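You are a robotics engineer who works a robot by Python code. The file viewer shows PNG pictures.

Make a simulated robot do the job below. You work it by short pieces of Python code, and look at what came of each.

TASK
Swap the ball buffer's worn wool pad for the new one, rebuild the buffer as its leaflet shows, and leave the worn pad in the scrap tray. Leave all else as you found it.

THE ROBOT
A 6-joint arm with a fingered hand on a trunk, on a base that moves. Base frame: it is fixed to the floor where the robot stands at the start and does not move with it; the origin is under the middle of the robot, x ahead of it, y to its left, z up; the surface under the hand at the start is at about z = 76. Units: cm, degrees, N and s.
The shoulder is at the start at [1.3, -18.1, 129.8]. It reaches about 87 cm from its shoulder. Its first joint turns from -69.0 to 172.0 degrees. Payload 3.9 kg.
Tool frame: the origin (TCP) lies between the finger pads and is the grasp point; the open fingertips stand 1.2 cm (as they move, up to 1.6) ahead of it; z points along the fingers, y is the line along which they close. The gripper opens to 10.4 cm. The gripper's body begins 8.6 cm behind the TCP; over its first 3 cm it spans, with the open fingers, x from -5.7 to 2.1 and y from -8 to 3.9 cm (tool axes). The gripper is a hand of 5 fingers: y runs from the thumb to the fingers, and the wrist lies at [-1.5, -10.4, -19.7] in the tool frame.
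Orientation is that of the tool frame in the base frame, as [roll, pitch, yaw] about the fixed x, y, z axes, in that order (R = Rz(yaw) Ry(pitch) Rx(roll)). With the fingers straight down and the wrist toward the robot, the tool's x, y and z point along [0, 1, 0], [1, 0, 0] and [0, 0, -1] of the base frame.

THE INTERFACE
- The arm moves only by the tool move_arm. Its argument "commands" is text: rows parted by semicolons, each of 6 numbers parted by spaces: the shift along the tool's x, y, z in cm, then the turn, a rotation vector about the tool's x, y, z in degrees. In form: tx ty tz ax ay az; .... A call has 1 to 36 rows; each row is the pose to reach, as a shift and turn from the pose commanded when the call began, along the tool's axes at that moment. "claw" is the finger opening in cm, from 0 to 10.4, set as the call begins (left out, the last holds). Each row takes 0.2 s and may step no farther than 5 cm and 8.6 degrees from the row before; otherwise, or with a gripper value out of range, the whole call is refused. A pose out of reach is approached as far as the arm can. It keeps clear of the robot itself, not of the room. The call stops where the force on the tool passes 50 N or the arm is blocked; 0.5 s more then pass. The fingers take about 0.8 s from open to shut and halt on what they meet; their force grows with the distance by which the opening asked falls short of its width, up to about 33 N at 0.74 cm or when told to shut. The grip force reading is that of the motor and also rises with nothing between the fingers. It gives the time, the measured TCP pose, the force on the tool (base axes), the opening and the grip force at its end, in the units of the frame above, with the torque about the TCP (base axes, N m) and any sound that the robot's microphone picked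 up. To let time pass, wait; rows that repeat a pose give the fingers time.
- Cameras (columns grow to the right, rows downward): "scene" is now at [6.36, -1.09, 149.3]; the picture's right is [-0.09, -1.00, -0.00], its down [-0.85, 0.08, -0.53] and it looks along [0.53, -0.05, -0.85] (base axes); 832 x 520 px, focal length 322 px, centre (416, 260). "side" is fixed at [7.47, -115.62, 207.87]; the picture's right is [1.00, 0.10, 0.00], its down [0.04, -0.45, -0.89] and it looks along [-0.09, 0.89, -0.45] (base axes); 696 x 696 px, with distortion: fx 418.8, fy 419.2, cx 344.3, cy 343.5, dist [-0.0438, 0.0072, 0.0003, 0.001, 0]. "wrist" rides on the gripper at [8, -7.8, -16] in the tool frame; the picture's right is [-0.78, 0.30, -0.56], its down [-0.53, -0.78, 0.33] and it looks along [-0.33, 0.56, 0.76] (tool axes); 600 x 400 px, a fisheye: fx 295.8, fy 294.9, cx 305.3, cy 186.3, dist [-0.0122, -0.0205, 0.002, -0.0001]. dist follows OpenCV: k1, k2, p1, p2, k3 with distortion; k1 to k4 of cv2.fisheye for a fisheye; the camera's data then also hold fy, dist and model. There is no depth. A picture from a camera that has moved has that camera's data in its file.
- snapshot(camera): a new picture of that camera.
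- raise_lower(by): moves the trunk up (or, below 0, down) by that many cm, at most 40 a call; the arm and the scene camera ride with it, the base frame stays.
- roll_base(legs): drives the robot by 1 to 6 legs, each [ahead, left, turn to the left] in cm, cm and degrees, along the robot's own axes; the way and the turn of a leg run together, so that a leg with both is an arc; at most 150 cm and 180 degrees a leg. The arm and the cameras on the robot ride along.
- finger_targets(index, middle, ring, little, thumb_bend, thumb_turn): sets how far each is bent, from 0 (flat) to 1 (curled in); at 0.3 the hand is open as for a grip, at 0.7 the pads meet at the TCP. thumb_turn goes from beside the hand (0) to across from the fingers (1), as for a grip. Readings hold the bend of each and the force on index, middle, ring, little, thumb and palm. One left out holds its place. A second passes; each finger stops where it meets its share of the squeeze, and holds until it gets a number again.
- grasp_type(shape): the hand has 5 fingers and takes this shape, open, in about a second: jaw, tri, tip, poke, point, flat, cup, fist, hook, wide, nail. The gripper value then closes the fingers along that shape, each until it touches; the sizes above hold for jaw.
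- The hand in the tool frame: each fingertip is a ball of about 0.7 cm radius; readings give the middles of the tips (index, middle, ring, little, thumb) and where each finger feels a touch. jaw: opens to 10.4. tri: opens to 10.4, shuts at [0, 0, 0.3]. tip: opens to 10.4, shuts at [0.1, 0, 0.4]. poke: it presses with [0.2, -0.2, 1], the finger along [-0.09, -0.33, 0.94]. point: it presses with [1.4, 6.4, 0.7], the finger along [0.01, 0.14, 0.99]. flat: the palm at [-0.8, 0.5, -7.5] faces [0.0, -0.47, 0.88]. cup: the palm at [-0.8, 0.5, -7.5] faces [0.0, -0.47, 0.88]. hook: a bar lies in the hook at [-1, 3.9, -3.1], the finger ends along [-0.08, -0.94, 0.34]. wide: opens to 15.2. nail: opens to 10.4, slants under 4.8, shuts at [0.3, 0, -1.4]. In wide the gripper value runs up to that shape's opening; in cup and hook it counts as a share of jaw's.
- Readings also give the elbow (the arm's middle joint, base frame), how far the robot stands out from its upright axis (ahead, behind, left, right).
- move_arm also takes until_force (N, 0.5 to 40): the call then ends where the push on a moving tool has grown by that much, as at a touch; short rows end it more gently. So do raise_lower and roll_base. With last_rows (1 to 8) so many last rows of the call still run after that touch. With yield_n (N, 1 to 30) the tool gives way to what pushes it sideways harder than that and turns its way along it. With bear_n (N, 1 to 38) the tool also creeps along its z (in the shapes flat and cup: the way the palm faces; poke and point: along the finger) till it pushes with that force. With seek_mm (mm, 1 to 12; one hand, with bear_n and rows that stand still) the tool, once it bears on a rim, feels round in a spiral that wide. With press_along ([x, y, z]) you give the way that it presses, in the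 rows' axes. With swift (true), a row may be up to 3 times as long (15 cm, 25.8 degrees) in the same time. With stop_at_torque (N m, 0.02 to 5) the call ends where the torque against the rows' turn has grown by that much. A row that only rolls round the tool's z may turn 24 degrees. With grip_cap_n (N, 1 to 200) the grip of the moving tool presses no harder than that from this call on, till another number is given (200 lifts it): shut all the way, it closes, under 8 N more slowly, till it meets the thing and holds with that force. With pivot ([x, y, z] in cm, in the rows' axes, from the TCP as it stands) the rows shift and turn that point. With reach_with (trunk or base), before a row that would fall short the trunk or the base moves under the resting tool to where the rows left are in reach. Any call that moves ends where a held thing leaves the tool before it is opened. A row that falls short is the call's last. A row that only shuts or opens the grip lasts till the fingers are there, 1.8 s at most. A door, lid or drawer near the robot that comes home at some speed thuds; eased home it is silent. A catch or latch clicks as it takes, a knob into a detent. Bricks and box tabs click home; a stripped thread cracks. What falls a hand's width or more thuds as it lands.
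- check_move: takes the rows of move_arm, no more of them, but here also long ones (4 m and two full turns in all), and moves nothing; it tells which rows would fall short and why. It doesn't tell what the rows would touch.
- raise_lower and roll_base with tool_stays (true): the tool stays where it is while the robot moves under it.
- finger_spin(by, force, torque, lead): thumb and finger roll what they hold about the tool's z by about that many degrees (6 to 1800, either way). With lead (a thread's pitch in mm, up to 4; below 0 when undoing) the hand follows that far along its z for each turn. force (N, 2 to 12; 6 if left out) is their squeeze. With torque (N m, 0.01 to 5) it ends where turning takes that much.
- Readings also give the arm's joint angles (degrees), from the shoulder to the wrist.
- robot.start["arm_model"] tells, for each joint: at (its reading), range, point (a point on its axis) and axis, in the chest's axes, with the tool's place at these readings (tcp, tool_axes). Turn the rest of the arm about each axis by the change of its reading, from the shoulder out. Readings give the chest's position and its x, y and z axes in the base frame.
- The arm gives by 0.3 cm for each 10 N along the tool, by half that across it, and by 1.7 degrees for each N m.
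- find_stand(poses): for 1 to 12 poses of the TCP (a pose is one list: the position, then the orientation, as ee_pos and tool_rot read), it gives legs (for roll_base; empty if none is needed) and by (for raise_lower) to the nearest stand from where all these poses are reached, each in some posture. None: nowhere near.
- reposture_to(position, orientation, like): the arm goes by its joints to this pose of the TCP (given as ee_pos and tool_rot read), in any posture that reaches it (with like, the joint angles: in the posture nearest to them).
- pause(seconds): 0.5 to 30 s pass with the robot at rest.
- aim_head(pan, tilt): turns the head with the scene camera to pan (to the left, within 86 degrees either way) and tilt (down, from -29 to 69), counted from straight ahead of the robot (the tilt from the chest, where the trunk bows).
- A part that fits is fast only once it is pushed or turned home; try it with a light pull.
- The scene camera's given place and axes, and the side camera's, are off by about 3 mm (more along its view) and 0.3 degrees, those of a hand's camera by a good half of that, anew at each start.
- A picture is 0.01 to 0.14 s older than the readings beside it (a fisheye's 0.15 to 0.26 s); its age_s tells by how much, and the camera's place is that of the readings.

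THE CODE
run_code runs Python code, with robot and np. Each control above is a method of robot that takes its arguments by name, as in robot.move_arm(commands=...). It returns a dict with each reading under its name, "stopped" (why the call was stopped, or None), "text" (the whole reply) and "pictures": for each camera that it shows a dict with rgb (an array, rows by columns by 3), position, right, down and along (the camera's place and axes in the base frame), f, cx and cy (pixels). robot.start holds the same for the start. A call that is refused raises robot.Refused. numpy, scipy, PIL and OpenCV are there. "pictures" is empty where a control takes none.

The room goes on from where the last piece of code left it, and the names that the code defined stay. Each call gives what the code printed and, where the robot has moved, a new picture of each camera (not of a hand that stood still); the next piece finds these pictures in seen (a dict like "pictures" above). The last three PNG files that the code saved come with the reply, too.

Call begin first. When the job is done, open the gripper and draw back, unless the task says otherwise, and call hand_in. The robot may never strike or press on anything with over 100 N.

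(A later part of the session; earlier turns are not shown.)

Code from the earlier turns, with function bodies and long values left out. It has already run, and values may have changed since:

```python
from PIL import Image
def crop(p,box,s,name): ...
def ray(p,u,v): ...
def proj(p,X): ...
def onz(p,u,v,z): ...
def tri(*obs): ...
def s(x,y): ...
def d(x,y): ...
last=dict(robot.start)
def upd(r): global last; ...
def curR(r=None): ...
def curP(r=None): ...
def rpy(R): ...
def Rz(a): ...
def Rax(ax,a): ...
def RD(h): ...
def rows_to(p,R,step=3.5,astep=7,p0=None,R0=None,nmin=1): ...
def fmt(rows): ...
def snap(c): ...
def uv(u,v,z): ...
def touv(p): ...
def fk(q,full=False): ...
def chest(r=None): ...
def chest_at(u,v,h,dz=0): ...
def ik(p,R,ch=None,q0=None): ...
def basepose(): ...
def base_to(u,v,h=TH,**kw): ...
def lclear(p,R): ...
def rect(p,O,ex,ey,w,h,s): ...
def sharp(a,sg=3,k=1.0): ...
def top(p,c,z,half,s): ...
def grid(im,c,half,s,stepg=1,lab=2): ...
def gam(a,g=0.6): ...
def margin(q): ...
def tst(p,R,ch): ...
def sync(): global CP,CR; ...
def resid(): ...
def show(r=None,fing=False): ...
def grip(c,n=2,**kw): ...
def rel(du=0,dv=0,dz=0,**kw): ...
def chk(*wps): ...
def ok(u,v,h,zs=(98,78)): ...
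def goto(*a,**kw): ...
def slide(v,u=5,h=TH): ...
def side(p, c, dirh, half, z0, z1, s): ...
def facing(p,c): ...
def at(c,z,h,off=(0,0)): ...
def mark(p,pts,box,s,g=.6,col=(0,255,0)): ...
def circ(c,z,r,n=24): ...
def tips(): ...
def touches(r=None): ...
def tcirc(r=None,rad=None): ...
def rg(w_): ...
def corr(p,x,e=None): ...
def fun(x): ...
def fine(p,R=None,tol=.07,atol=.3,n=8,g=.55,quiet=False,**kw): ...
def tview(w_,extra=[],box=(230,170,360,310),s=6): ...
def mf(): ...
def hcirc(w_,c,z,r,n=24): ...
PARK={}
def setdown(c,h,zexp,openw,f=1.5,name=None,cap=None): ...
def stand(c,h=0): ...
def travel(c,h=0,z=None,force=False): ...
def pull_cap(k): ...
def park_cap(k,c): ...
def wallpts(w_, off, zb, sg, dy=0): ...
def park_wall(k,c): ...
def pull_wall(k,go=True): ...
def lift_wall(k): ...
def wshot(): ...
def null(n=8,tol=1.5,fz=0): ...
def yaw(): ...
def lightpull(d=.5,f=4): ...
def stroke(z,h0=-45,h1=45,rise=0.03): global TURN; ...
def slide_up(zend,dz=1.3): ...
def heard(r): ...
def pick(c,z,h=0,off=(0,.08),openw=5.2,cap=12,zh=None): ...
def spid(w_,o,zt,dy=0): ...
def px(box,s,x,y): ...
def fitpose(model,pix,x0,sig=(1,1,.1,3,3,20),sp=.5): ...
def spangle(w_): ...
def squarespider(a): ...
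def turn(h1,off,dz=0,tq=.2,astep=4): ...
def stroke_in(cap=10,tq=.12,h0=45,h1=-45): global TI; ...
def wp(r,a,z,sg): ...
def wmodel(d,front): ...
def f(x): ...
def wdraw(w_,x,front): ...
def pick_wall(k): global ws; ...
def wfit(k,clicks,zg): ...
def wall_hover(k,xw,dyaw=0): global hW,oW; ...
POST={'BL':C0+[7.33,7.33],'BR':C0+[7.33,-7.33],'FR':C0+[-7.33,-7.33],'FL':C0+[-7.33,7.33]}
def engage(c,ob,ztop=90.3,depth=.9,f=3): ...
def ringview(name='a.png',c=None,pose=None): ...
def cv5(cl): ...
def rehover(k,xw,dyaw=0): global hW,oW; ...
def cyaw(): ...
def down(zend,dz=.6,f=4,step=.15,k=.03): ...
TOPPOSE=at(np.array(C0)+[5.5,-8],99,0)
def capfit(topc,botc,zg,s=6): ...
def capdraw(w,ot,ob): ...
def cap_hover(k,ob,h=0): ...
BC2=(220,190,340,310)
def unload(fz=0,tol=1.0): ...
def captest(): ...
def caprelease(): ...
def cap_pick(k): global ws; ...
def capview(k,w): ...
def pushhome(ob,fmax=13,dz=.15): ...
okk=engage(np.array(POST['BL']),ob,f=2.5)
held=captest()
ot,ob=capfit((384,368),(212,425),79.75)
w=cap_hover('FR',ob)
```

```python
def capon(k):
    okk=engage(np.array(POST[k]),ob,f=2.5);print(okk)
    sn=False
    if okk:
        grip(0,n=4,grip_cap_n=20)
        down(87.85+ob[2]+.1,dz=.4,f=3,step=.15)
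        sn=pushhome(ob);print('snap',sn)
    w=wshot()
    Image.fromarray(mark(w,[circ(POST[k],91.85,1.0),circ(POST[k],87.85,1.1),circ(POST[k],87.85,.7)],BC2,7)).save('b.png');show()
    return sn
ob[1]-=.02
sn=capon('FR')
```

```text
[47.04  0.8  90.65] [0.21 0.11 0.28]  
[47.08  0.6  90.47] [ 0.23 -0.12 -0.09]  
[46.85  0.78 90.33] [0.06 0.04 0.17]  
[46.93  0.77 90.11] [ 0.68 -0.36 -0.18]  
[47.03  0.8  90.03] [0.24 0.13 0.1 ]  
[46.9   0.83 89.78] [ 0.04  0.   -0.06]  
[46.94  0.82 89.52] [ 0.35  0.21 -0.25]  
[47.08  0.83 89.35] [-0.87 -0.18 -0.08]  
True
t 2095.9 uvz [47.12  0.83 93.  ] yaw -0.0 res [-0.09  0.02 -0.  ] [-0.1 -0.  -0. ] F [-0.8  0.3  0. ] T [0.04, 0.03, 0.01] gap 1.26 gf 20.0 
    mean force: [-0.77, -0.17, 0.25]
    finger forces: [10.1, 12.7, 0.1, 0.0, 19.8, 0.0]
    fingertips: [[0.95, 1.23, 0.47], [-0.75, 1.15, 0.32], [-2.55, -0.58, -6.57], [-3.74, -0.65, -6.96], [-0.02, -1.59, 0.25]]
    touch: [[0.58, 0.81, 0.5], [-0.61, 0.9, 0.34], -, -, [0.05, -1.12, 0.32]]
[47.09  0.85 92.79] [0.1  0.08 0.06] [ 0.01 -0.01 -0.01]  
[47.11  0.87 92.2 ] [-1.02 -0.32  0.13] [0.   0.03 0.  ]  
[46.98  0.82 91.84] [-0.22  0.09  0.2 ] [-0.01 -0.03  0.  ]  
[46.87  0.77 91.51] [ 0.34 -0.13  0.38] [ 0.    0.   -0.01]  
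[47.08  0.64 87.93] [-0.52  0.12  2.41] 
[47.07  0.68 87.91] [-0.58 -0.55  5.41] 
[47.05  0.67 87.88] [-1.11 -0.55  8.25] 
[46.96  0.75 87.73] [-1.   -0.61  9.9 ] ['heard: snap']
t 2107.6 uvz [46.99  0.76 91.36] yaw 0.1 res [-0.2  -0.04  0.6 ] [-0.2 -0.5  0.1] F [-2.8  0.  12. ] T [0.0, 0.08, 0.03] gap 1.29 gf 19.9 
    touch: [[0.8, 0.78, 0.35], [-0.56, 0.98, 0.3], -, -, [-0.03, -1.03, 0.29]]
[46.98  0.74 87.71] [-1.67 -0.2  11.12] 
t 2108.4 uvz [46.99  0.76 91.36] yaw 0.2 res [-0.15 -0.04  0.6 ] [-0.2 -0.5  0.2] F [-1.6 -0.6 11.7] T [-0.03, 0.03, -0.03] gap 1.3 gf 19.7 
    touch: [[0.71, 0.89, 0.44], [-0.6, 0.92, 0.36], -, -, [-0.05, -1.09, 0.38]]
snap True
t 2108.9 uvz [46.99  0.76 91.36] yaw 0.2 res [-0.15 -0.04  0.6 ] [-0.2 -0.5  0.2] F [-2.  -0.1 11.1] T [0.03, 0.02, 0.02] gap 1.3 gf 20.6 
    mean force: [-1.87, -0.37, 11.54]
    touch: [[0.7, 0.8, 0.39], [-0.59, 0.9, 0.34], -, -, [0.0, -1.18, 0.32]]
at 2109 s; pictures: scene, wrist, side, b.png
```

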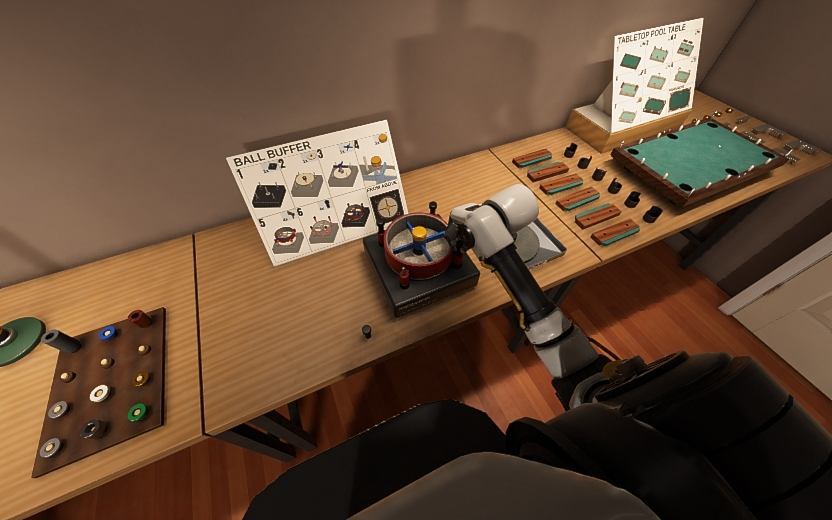

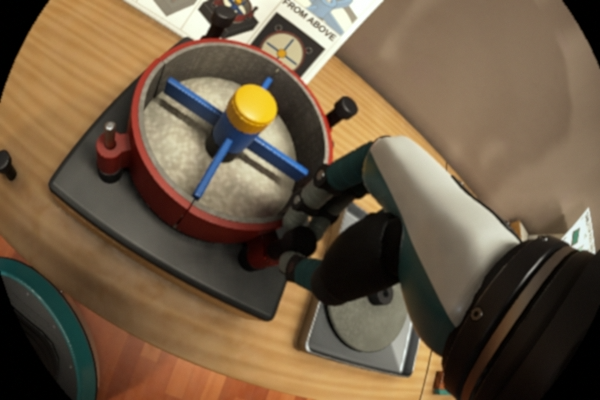

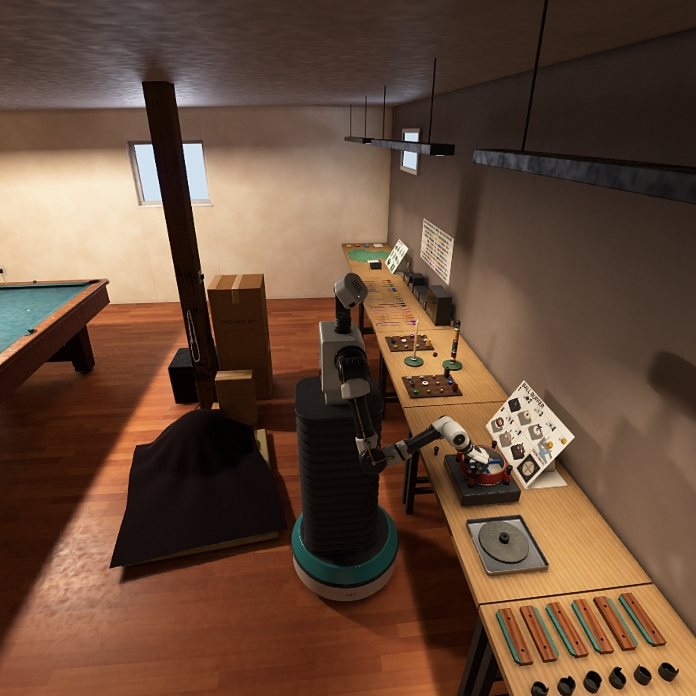

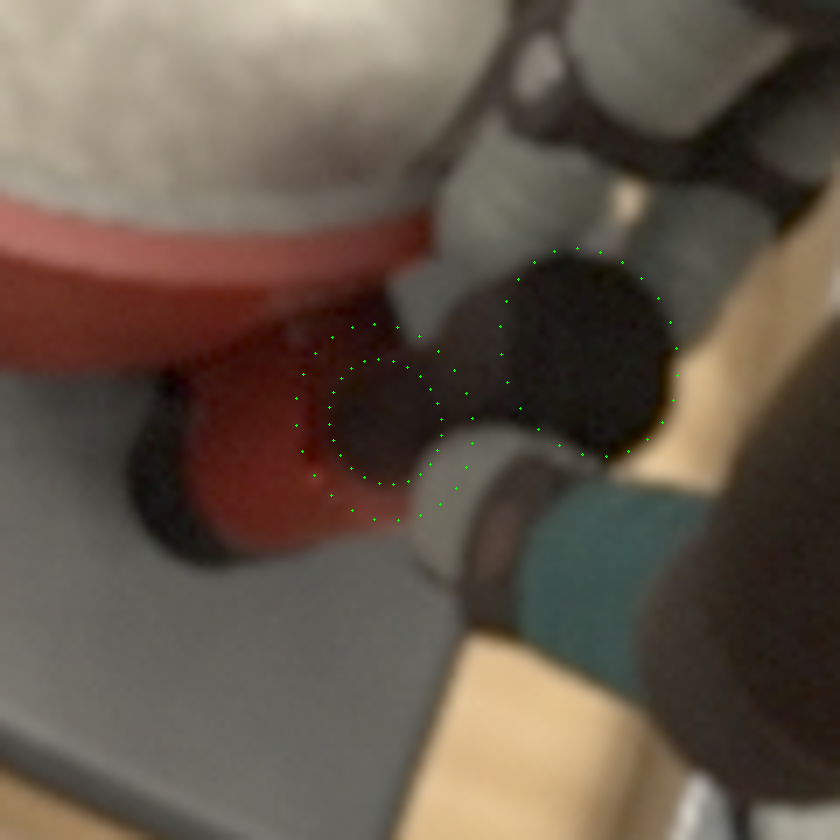

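```python
held=captest();print('held',held)
if held:
    caprelease()
    PARK['cFL']['P']=uv(41.5,27.85,79.75)
    cap_pick('FL')
```

```text
at [47.03  0.72 91.59] F [ 0.67 -1.05 -0.2 ]
  pull dz -0.01 [ 0.81 -1.38 -0.77] 
  pull dz 0.02 [ 0.72 -1.23 -3.45] 
  at [47.05  0.71 91.58] F [-0.03 -1.18  0.02]
held True
t 2118.8 uvz [47.03  0.73 91.56] yaw -0.1 res [-0.09  0.    0.04] [-0.   0.1 -0.1] F [ 0.6  0.3 -0.7] T [-0.03, -0.01, -0.01] gap 3.85 gf 0.1 
    mean force: [0.21, -0.44, 0.4]
    finger forces: [0.0, 0.0, 0.1, 0.1, 0.0, 0.0]
    fingertips: [[0.93, 2.55, 0.43], [-0.85, 2.59, 0.34], [-2.53, -0.66, -5.45], [-3.64, -0.76, -6.24], [0.13, -2.82, 0.34]]
lift None []
base (array([-0.24, 60.85]), 10.9) None
fine 1 err [ 0.04 -0.02  0.07] [-0.1  -0.02 -0.  ] at [41.51 27.71 83.29]
fine 5 err [-0.01  0.04  0.08] [ 0. -0. -0.] at [41.46 27.77 79.8 ]
t 2137.2 uvz [41.46 27.77 79.8 ] yaw -0.0 res [-0.03 -0.13 -0.05] [-0.2 -0.  -0. ] F [ 0.4 -0.4 -0.5] T [-0.02, 0.0, -0.01] gap 1.44 gf 8.2 
    mean force: [0.07, -0.1, -0.02]
    finger forces: [3.4, 4.1, 0.0, 0.0, 7.7, 0.1]
    fingertips: [[0.78, 1.37, 0.45], [-0.89, 1.36, 0.42], [-2.43, -0.55, -6.46], [-3.74, -0.6, -7.0], [-0.01, -1.61, 0.27]]
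    touch: [[0.59, 0.89, 0.37], [-0.7, 0.98, 0.42], -, -, [-0.01, -0.99, 0.23]]
[-0.17  0.1  -0.1 ]
t 2140.3 uvz [41.63 27.84 82.76] yaw -0.0 res [ 0.13 -0.06 -0.09] [-0.2 -0.1 -0. ] F [ 0.1  0.3 -0.2] T [0.03, 0.04, -0.02] gap 1.53 gf 8.3 
    finger forces: [3.6, 4.4, 0.0, 0.1, 7.9, 0.0]
    fingertips: [[0.78, 1.37, 0.45], [-0.89, 1.36, 0.42], [-2.49, -0.4, -6.49], [-3.69, -0.45, -7.1], [0.01, -1.48, 0.35]]
    touch: [[0.66, 0.91, 0.38], [-0.72, 0.97, 0.37], -, -, [-0.09, -1.02, 0.33]]
[ 0.01  0.08 -0.25]
grasp z 79.74192761987419
at 2141 s; pictures: scene, wrist, side, a.png
```

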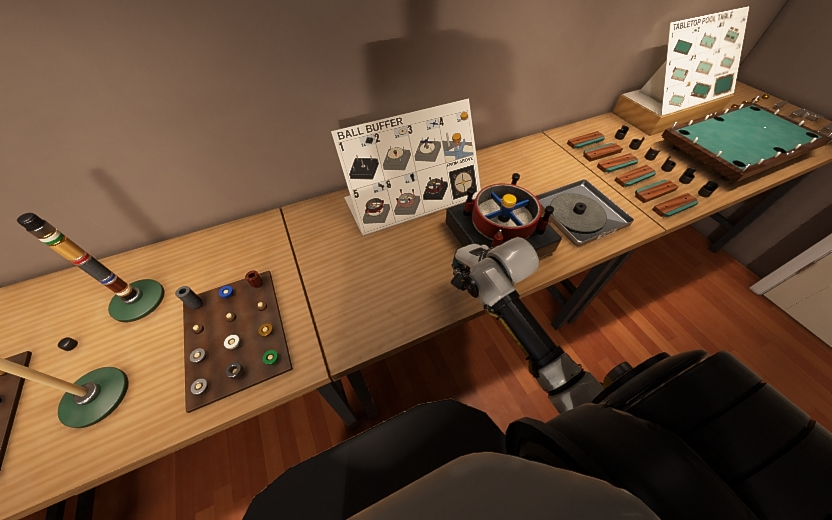

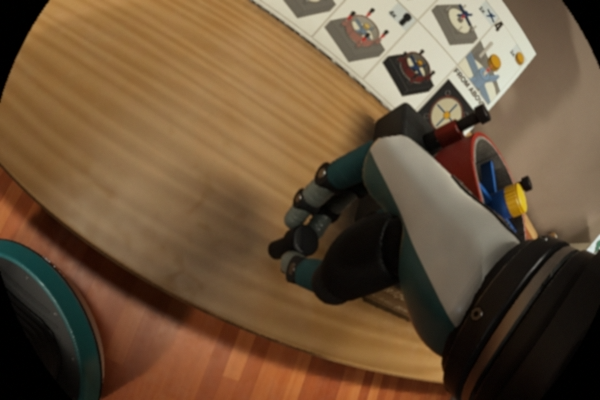

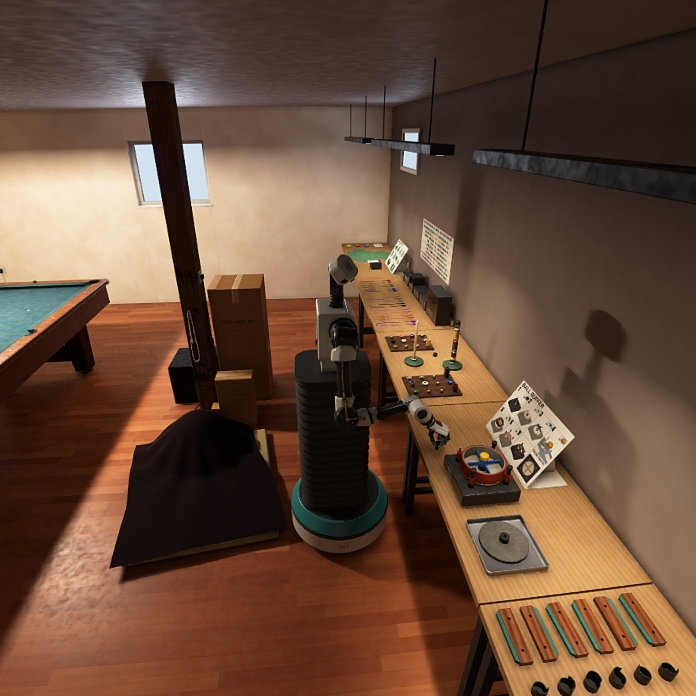

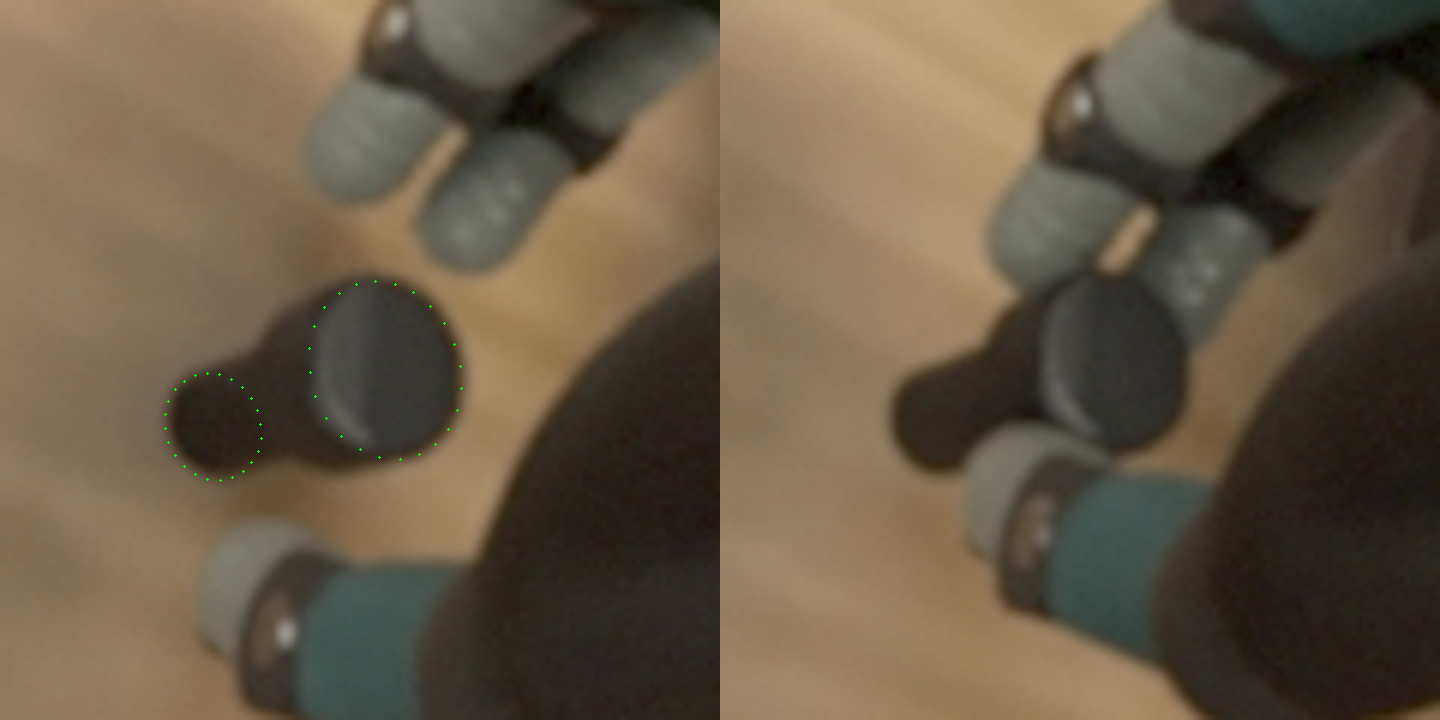

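```python
ot,ob=capfit((394,362),(219,419),79.77)
w=cap_hover('FL',ob)
capview('FL',w)
```

```text
top [-0.09  0.11 -0.33] bottom [-0.08  0.12  3.67] tilt [0.24 0.12]
base (array([ 0.12, 49.76]), 11.5) None
fine 5 err [-0.01  0.05  0.02] [0.08 0.12 0.1 ] at [46.89 15.54 94.69]
cap bottom [46.95 15.43 90.99] post [47.02 15.42]
at 2153 s; pictures: scene, wrist, side, a.png
```

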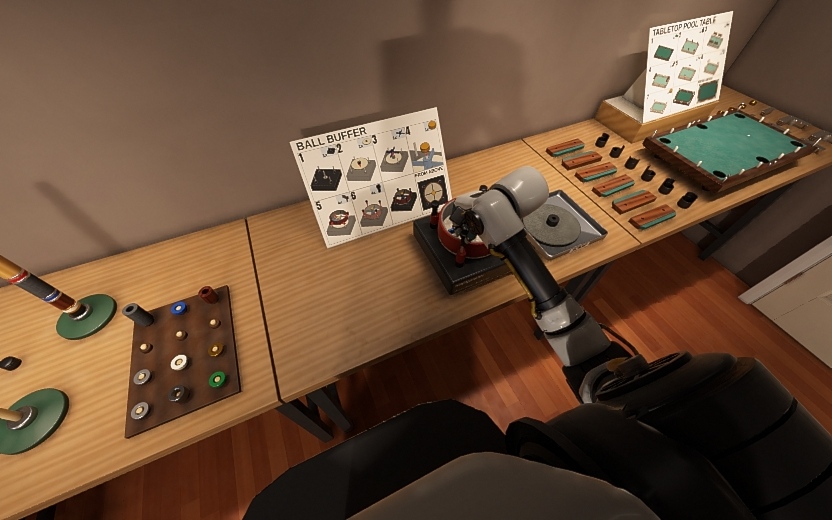

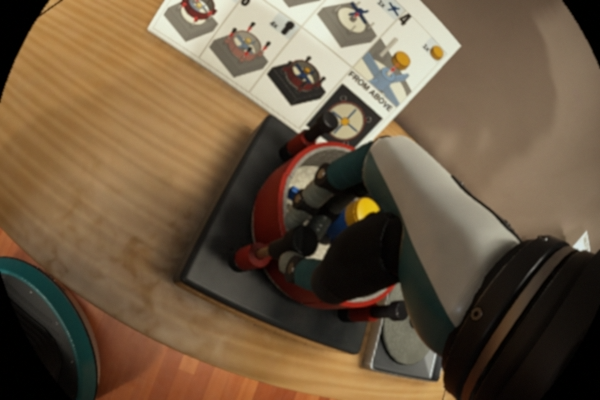

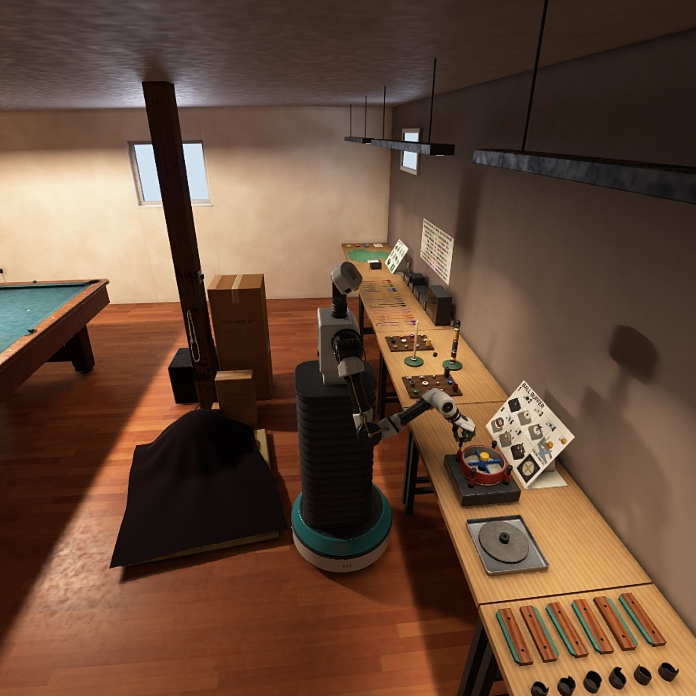

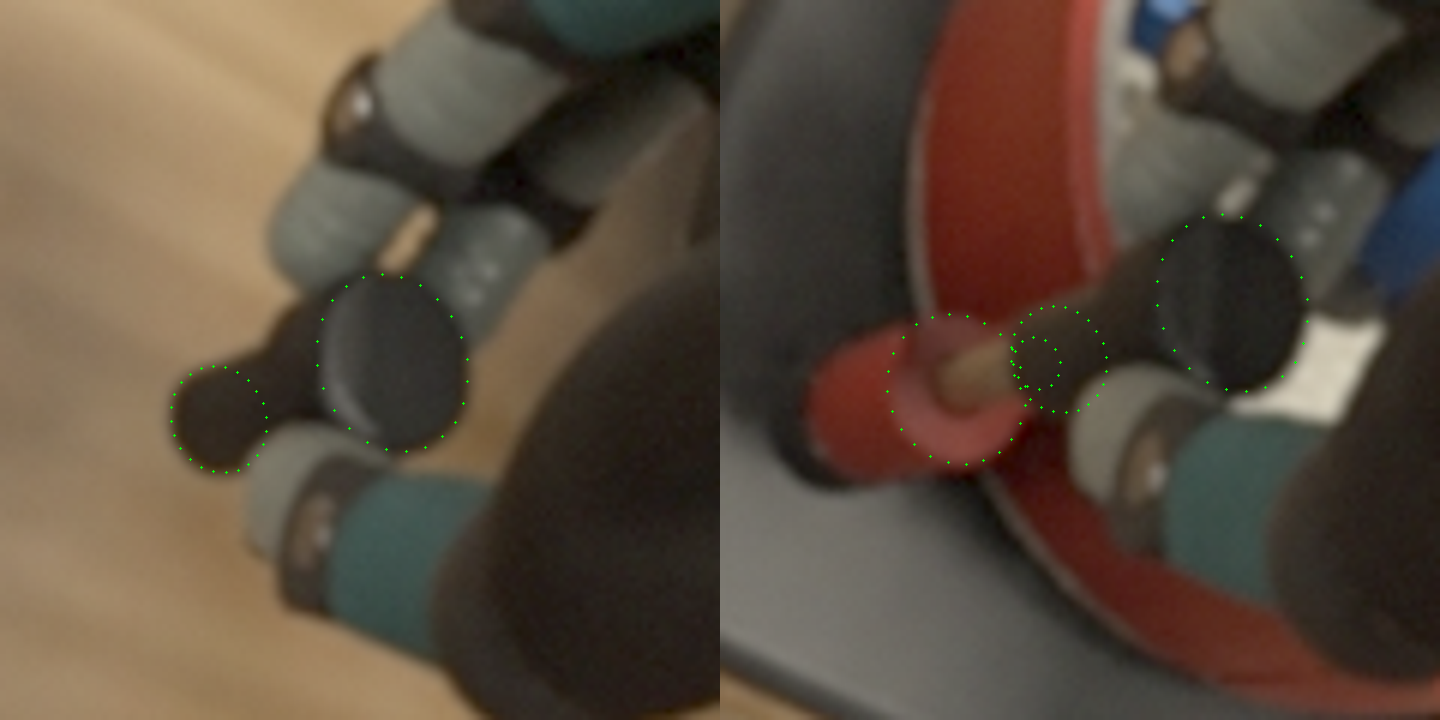

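```python
sn=capon('FL')
```

```text
[46.94 15.36 90.65] [-0.07  0.2   0.1 ]  
[46.92 15.39 90.57] [0.02 0.27 0.13]  
[47.14 15.49 90.32] [-0.21 -0.34  0.01]  
[47.05 15.51 90.09] [ 0.35 -0.16 -0.14]  
[47.1  15.33 89.9 ] [ 0.11  0.34 -0.02]  
[47.08 15.39 89.8 ] [1.03 0.08 0.76]  
[47.16 15.43 89.66] [1.05 0.01 0.51]  
[47.05 15.44 89.29] [ 0.17 -0.08  0.11]  
True
t 2166.4 uvz [46.93 15.51 92.96] yaw 0.1 res [-0.07 -0.08 -0.13] [0.  0.1 0.1] F [-0.2  0.1  0.6] T [0.0, 0.01, -0.01] gap 1.35 gf 14.2 
    mean force: [0.24, 0.22, -0.15]
    finger forces: [6.3, 6.7, 0.1, 0.0, 12.6, 0.0]
    fingertips: [[0.86, 1.27, 0.4], [-0.84, 1.36, 0.33], [-2.49, -0.4, -6.49], [-3.69, -0.45, -7.1], [-0.02, -1.48, 0.33]]
    touch: [[0.47, 0.93, 0.41], [-0.66, 0.8, 0.36], -, -, [-0.01, -0.99, 0.37]]
[46.96 15.51 92.66] [-0.33  0.05  0.24] [ 0.03 -0.01  0.  ]  
[47.05 15.74 92.19] [ 0.11  0.01 -0.06] [ 0.01  0.01 -0.01]  
[46.95 15.55 91.69] [ 0.39 -0.55  0.19] [-0.02 -0.02  0.04]  
[47.14 15.67 91.6 ] [ 0.13 -0.02 -0.11] [ 0.02 -0.03  0.02]  
[47.21 15.46 87.83] [0.29 0.35 0.33] 
[47.   15.4  87.84] [-0.45  1.11  1.3 ] 
[46.99 15.41 87.81] [-0.28  0.2   2.2 ] 
[47.17 15.42 87.77] [-0.79  0.37  4.67] 
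[47.19 15.43 87.75] [-1.54  0.29  6.52] 
[47.2  15.42 87.72] [-1.57  1.12  9.49] ['heard: snap']
t 2181.6 uvz [46.94 15.52 91.35] yaw -0.0 res [ 0.01 -0.11  0.63] [-0.1 -0.5  0. ] F [-1.4 -0.2 10.7] T [-0.03, -0.03, -0.01] gap 1.3 gf 20.2 
    touch: [[0.63, 0.92, 0.4], [-0.62, 1.03, 0.3], -, -, [-0.1, -1.01, 0.31]]
[47.08 15.43 87.68] [-0.81 -0.49 11.03] 
snap True
t 2182.7 uvz [46.93 15.52 91.35] yaw 0.2 res [-0.   -0.11  0.63] [-0.1 -0.4  0.2] F [-0.6 -1.3 10.2] T [-0.01, 0.02, 0.01] gap 1.3 gf 20.0 
    mean force: [-0.84, -0.72, 11.26]
    touch: [[0.59, 0.87, 0.42], [-0.68, 0.98, 0.27], -, -, [-0.1, -1.01, 0.34]]
at 2183 s; pictures: scene, wrist, side, b.png
```

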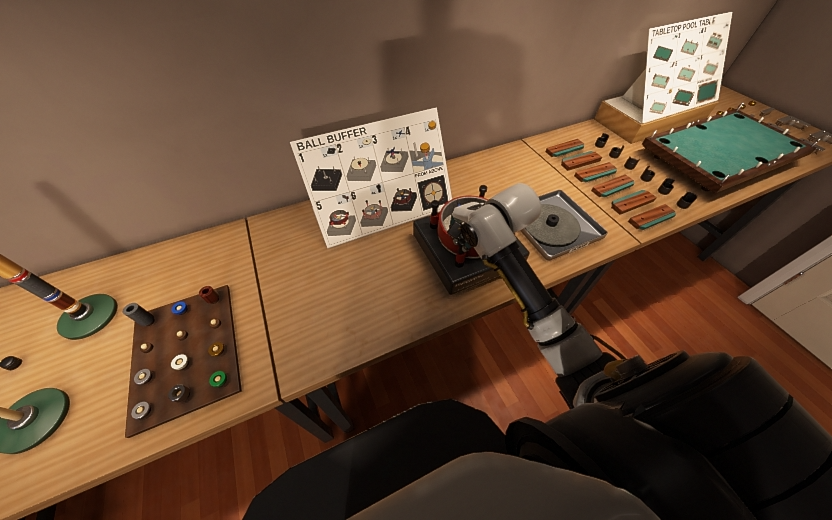

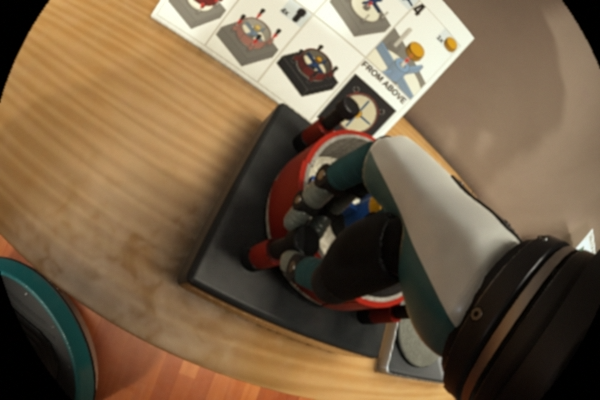

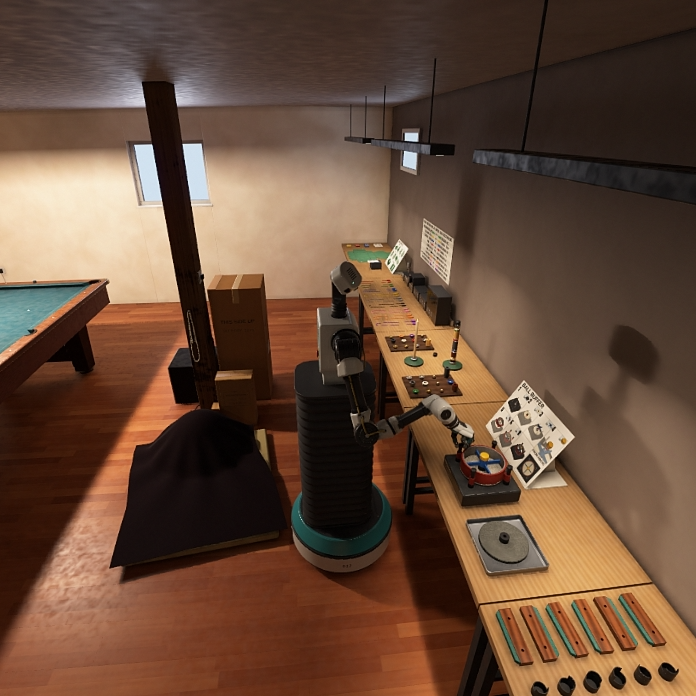

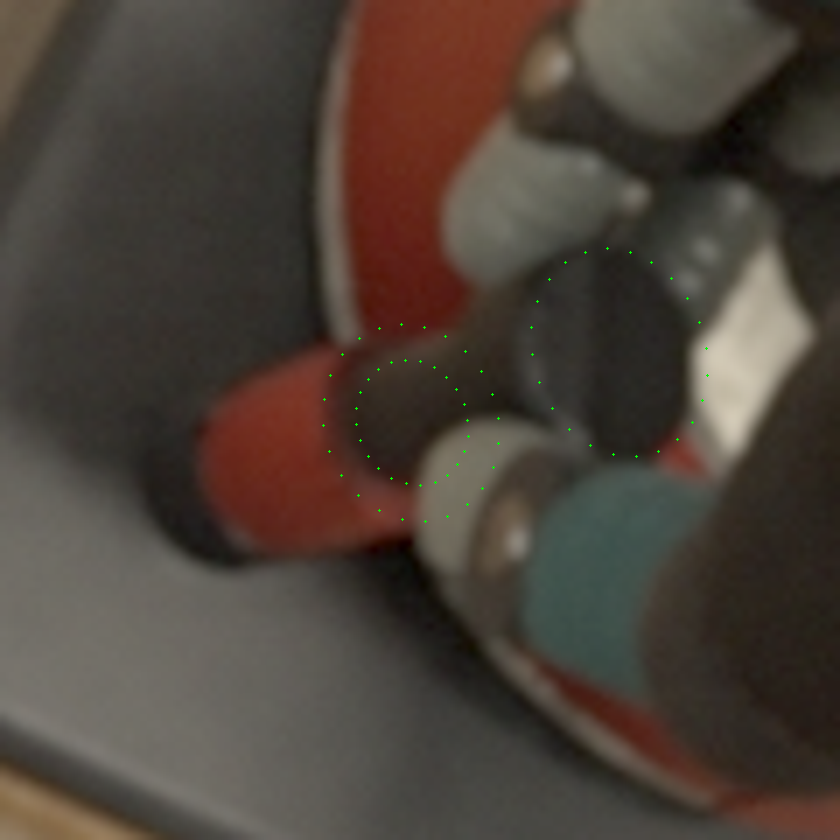

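```python
held=captest();print('held',held)
if held:
    caprelease()
    travel(POST['BR'],0)
    w=ringview('a.png',pose=TOPPOSE)
    Image.fromarray(mark(w,[circ(POST[k],91.85,1.0) for k in POST],(0,0,420,400),3)).save('b.png')
    sc=snap('scene')
    Image.fromarray(gam(sc['rgb'],.7)).crop((220,110,600,350)).resize((1520,960),Image.BICUBIC).save('c.png')
```

```text
at [46.99 15.6  91.43] F [-0.54  0.78  0.56]
  pull dz 0.01 [-1.33  0.53 -0.35] 
  pull dz -0.02 [-0.77 -0.12 -1.06] 
  pull dz 0.22 [-0.38 -0.77 -3.3 ] 
  at [46.91 15.48 91.49] F [0.56 1.06 1.09]
held True
t 2200.8 uvz [46.9  15.5  91.44] yaw 0.2 res [-0.15 -0.12 -0.06] [ 0.1 -0.1  0.2] F [-0.6 -0.4 -0.8] T [0.01, 0.01, 0.02] gap 3.87 gf 0.1 
    mean force: [0.26, 0.09, 0.37]
    finger forces: [0.0, 0.1, 0.0, 0.0, 0.0, 0.1]
    fingertips: [[0.84, 2.54, 0.4], [-0.88, 2.57, 0.41], [-2.53, -0.73, -5.53], [-3.59, -0.77, -6.19], [-0.08, -2.62, 0.33]]
lift None []
base (array([ 6.09, 34.98]), 11.1) None
at 2208 s; pictures: scene, wrist, side, a.png, b.png, c.png
```

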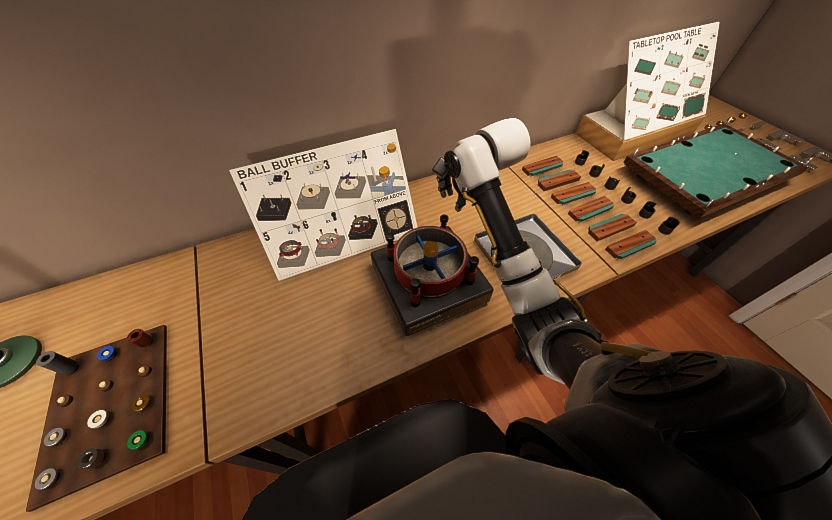

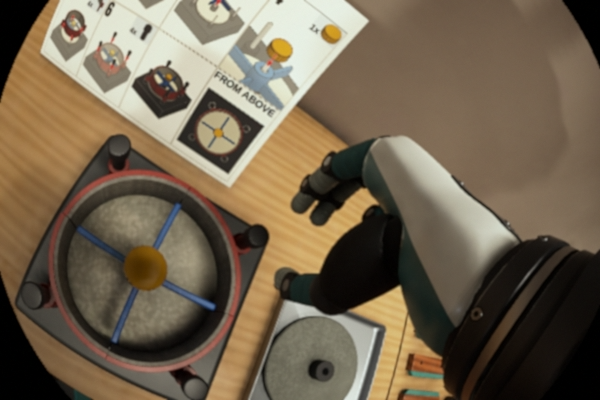

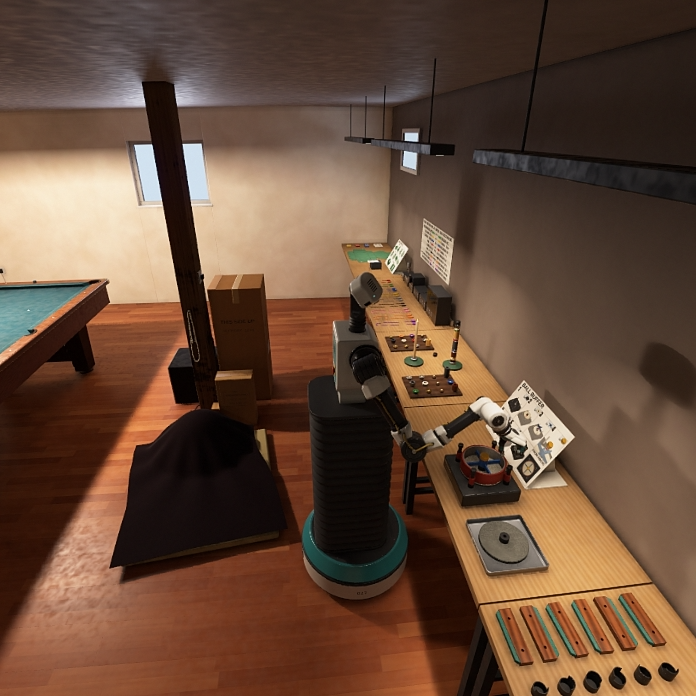

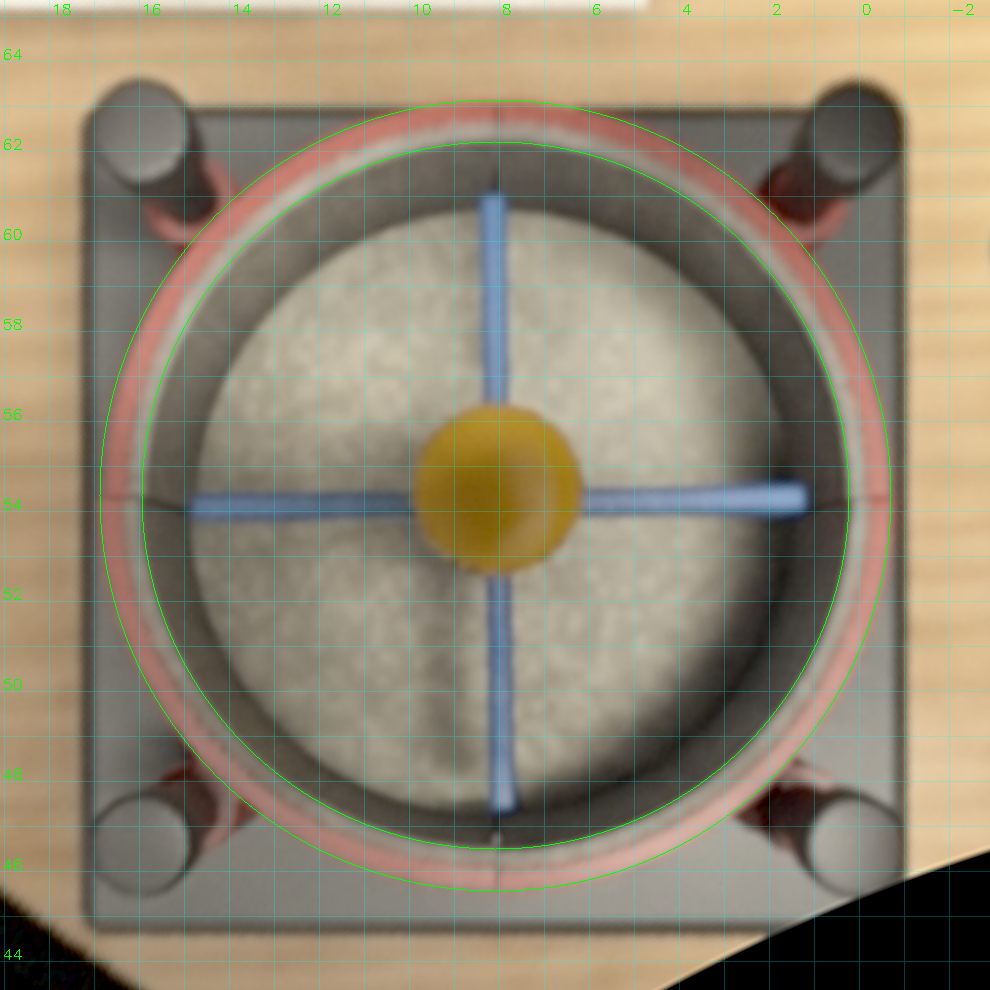

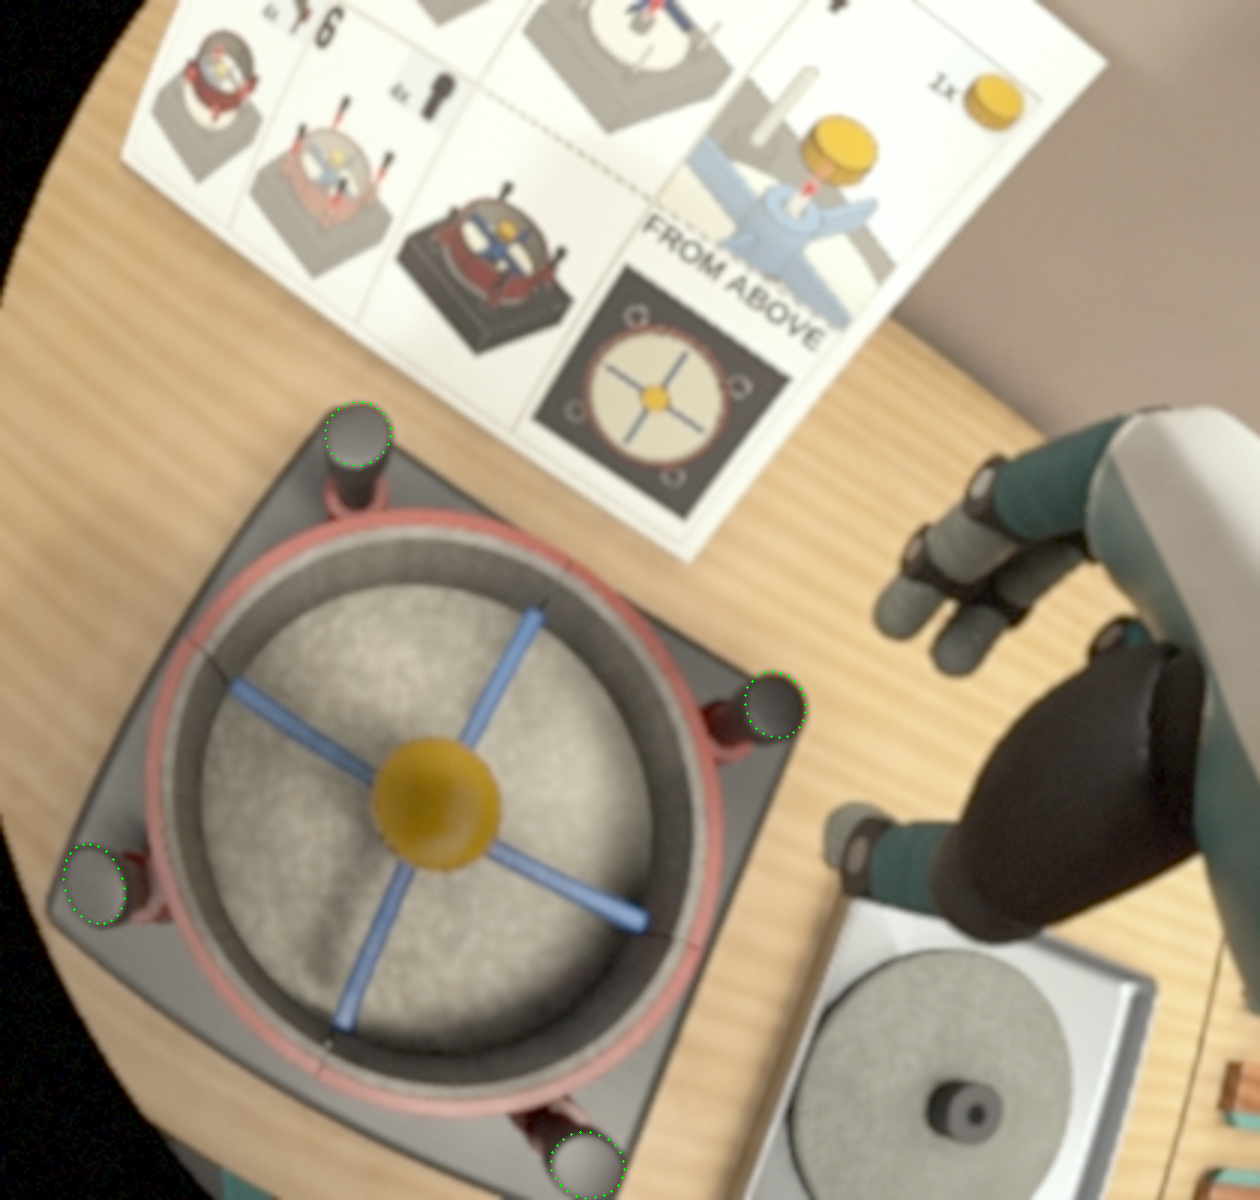

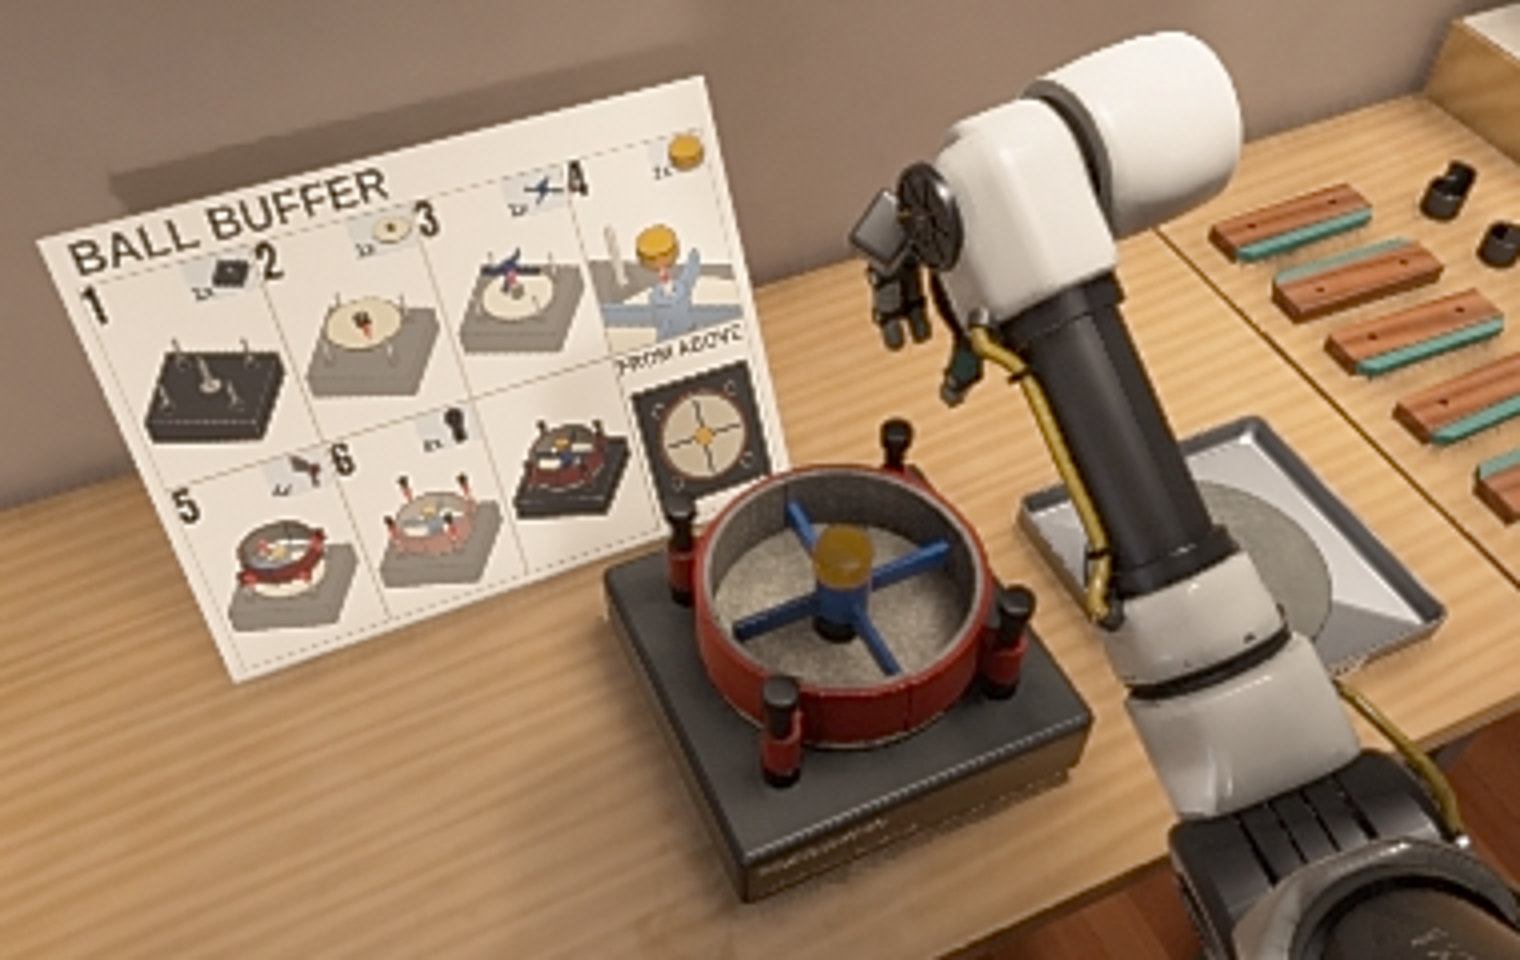

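```python
(u0,v0),_=basepose()
goto(*at((u0+50,0),104,0),quiet=True)
grip(10.4,n=5,grip_cap_n=200)
slide(52,-6)
upd(robot.pause(seconds=3))
s0=robot.start['pictures']['side']['rgb'];s1=snap('side')['rgb']
bx=(340,230,696,696)
f=lambda im: np.array(Image.fromarray(gam(im,.75)).crop(bx).resize((890,1165),Image.BICUBIC))
Image.fromarray(np.hstack([f(s0),f(s1)])).save('a.png')
Image.fromarray(robot.start['pictures']['scene']['rgb']).save('b.png')
bx=(430,410,570,590)
f=lambda im: np.array(Image.fromarray(gam(im,.7)).crop(bx).resize((840,1080),Image.BICUBIC))
Image.fromarray(np.hstack([f(s0),f(s1)])).save('c.png')
show()
```

```text
t 2215.5 uvz [ 55.8    0.12 104.02] yaw 0.1 res [-0.28  0.12  0.02] [0.1 0.  0.1] F [-0.   0.4 -0.2] T [-0.02, -0.03, 0.04] gap 9.8 gf 0.1 
    mean force: [-0.03, 0.03, -0.05]
    finger forces: [0.1, 0.0, 0.0, 0.0, 0.0, 0.0]
    fingertips: [[0.91, 5.91, 0.26], [-0.91, 5.9, 0.37], [-2.53, -0.73, -5.53], [-3.59, -0.77, -6.19], [-0.03, -5.87, 0.11]]
base (array([-6.19, 51.49]), 11.3) None
t 2220.8 uvz [ 43.79  17.11 104.36] yaw 0.4 res [ 0.11 -0.13  0.11] [-0.   0.1 -0.1] F [ 0.5 -0.1  0.5] T [-0.02, -0.02, 0.02] gap 9.8 gf 0.1 
    mean force: [0.01, 0.09, 0.07]
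at 2221 s; pictures: scene, wrist, side, a.png, b.png, c.png
```

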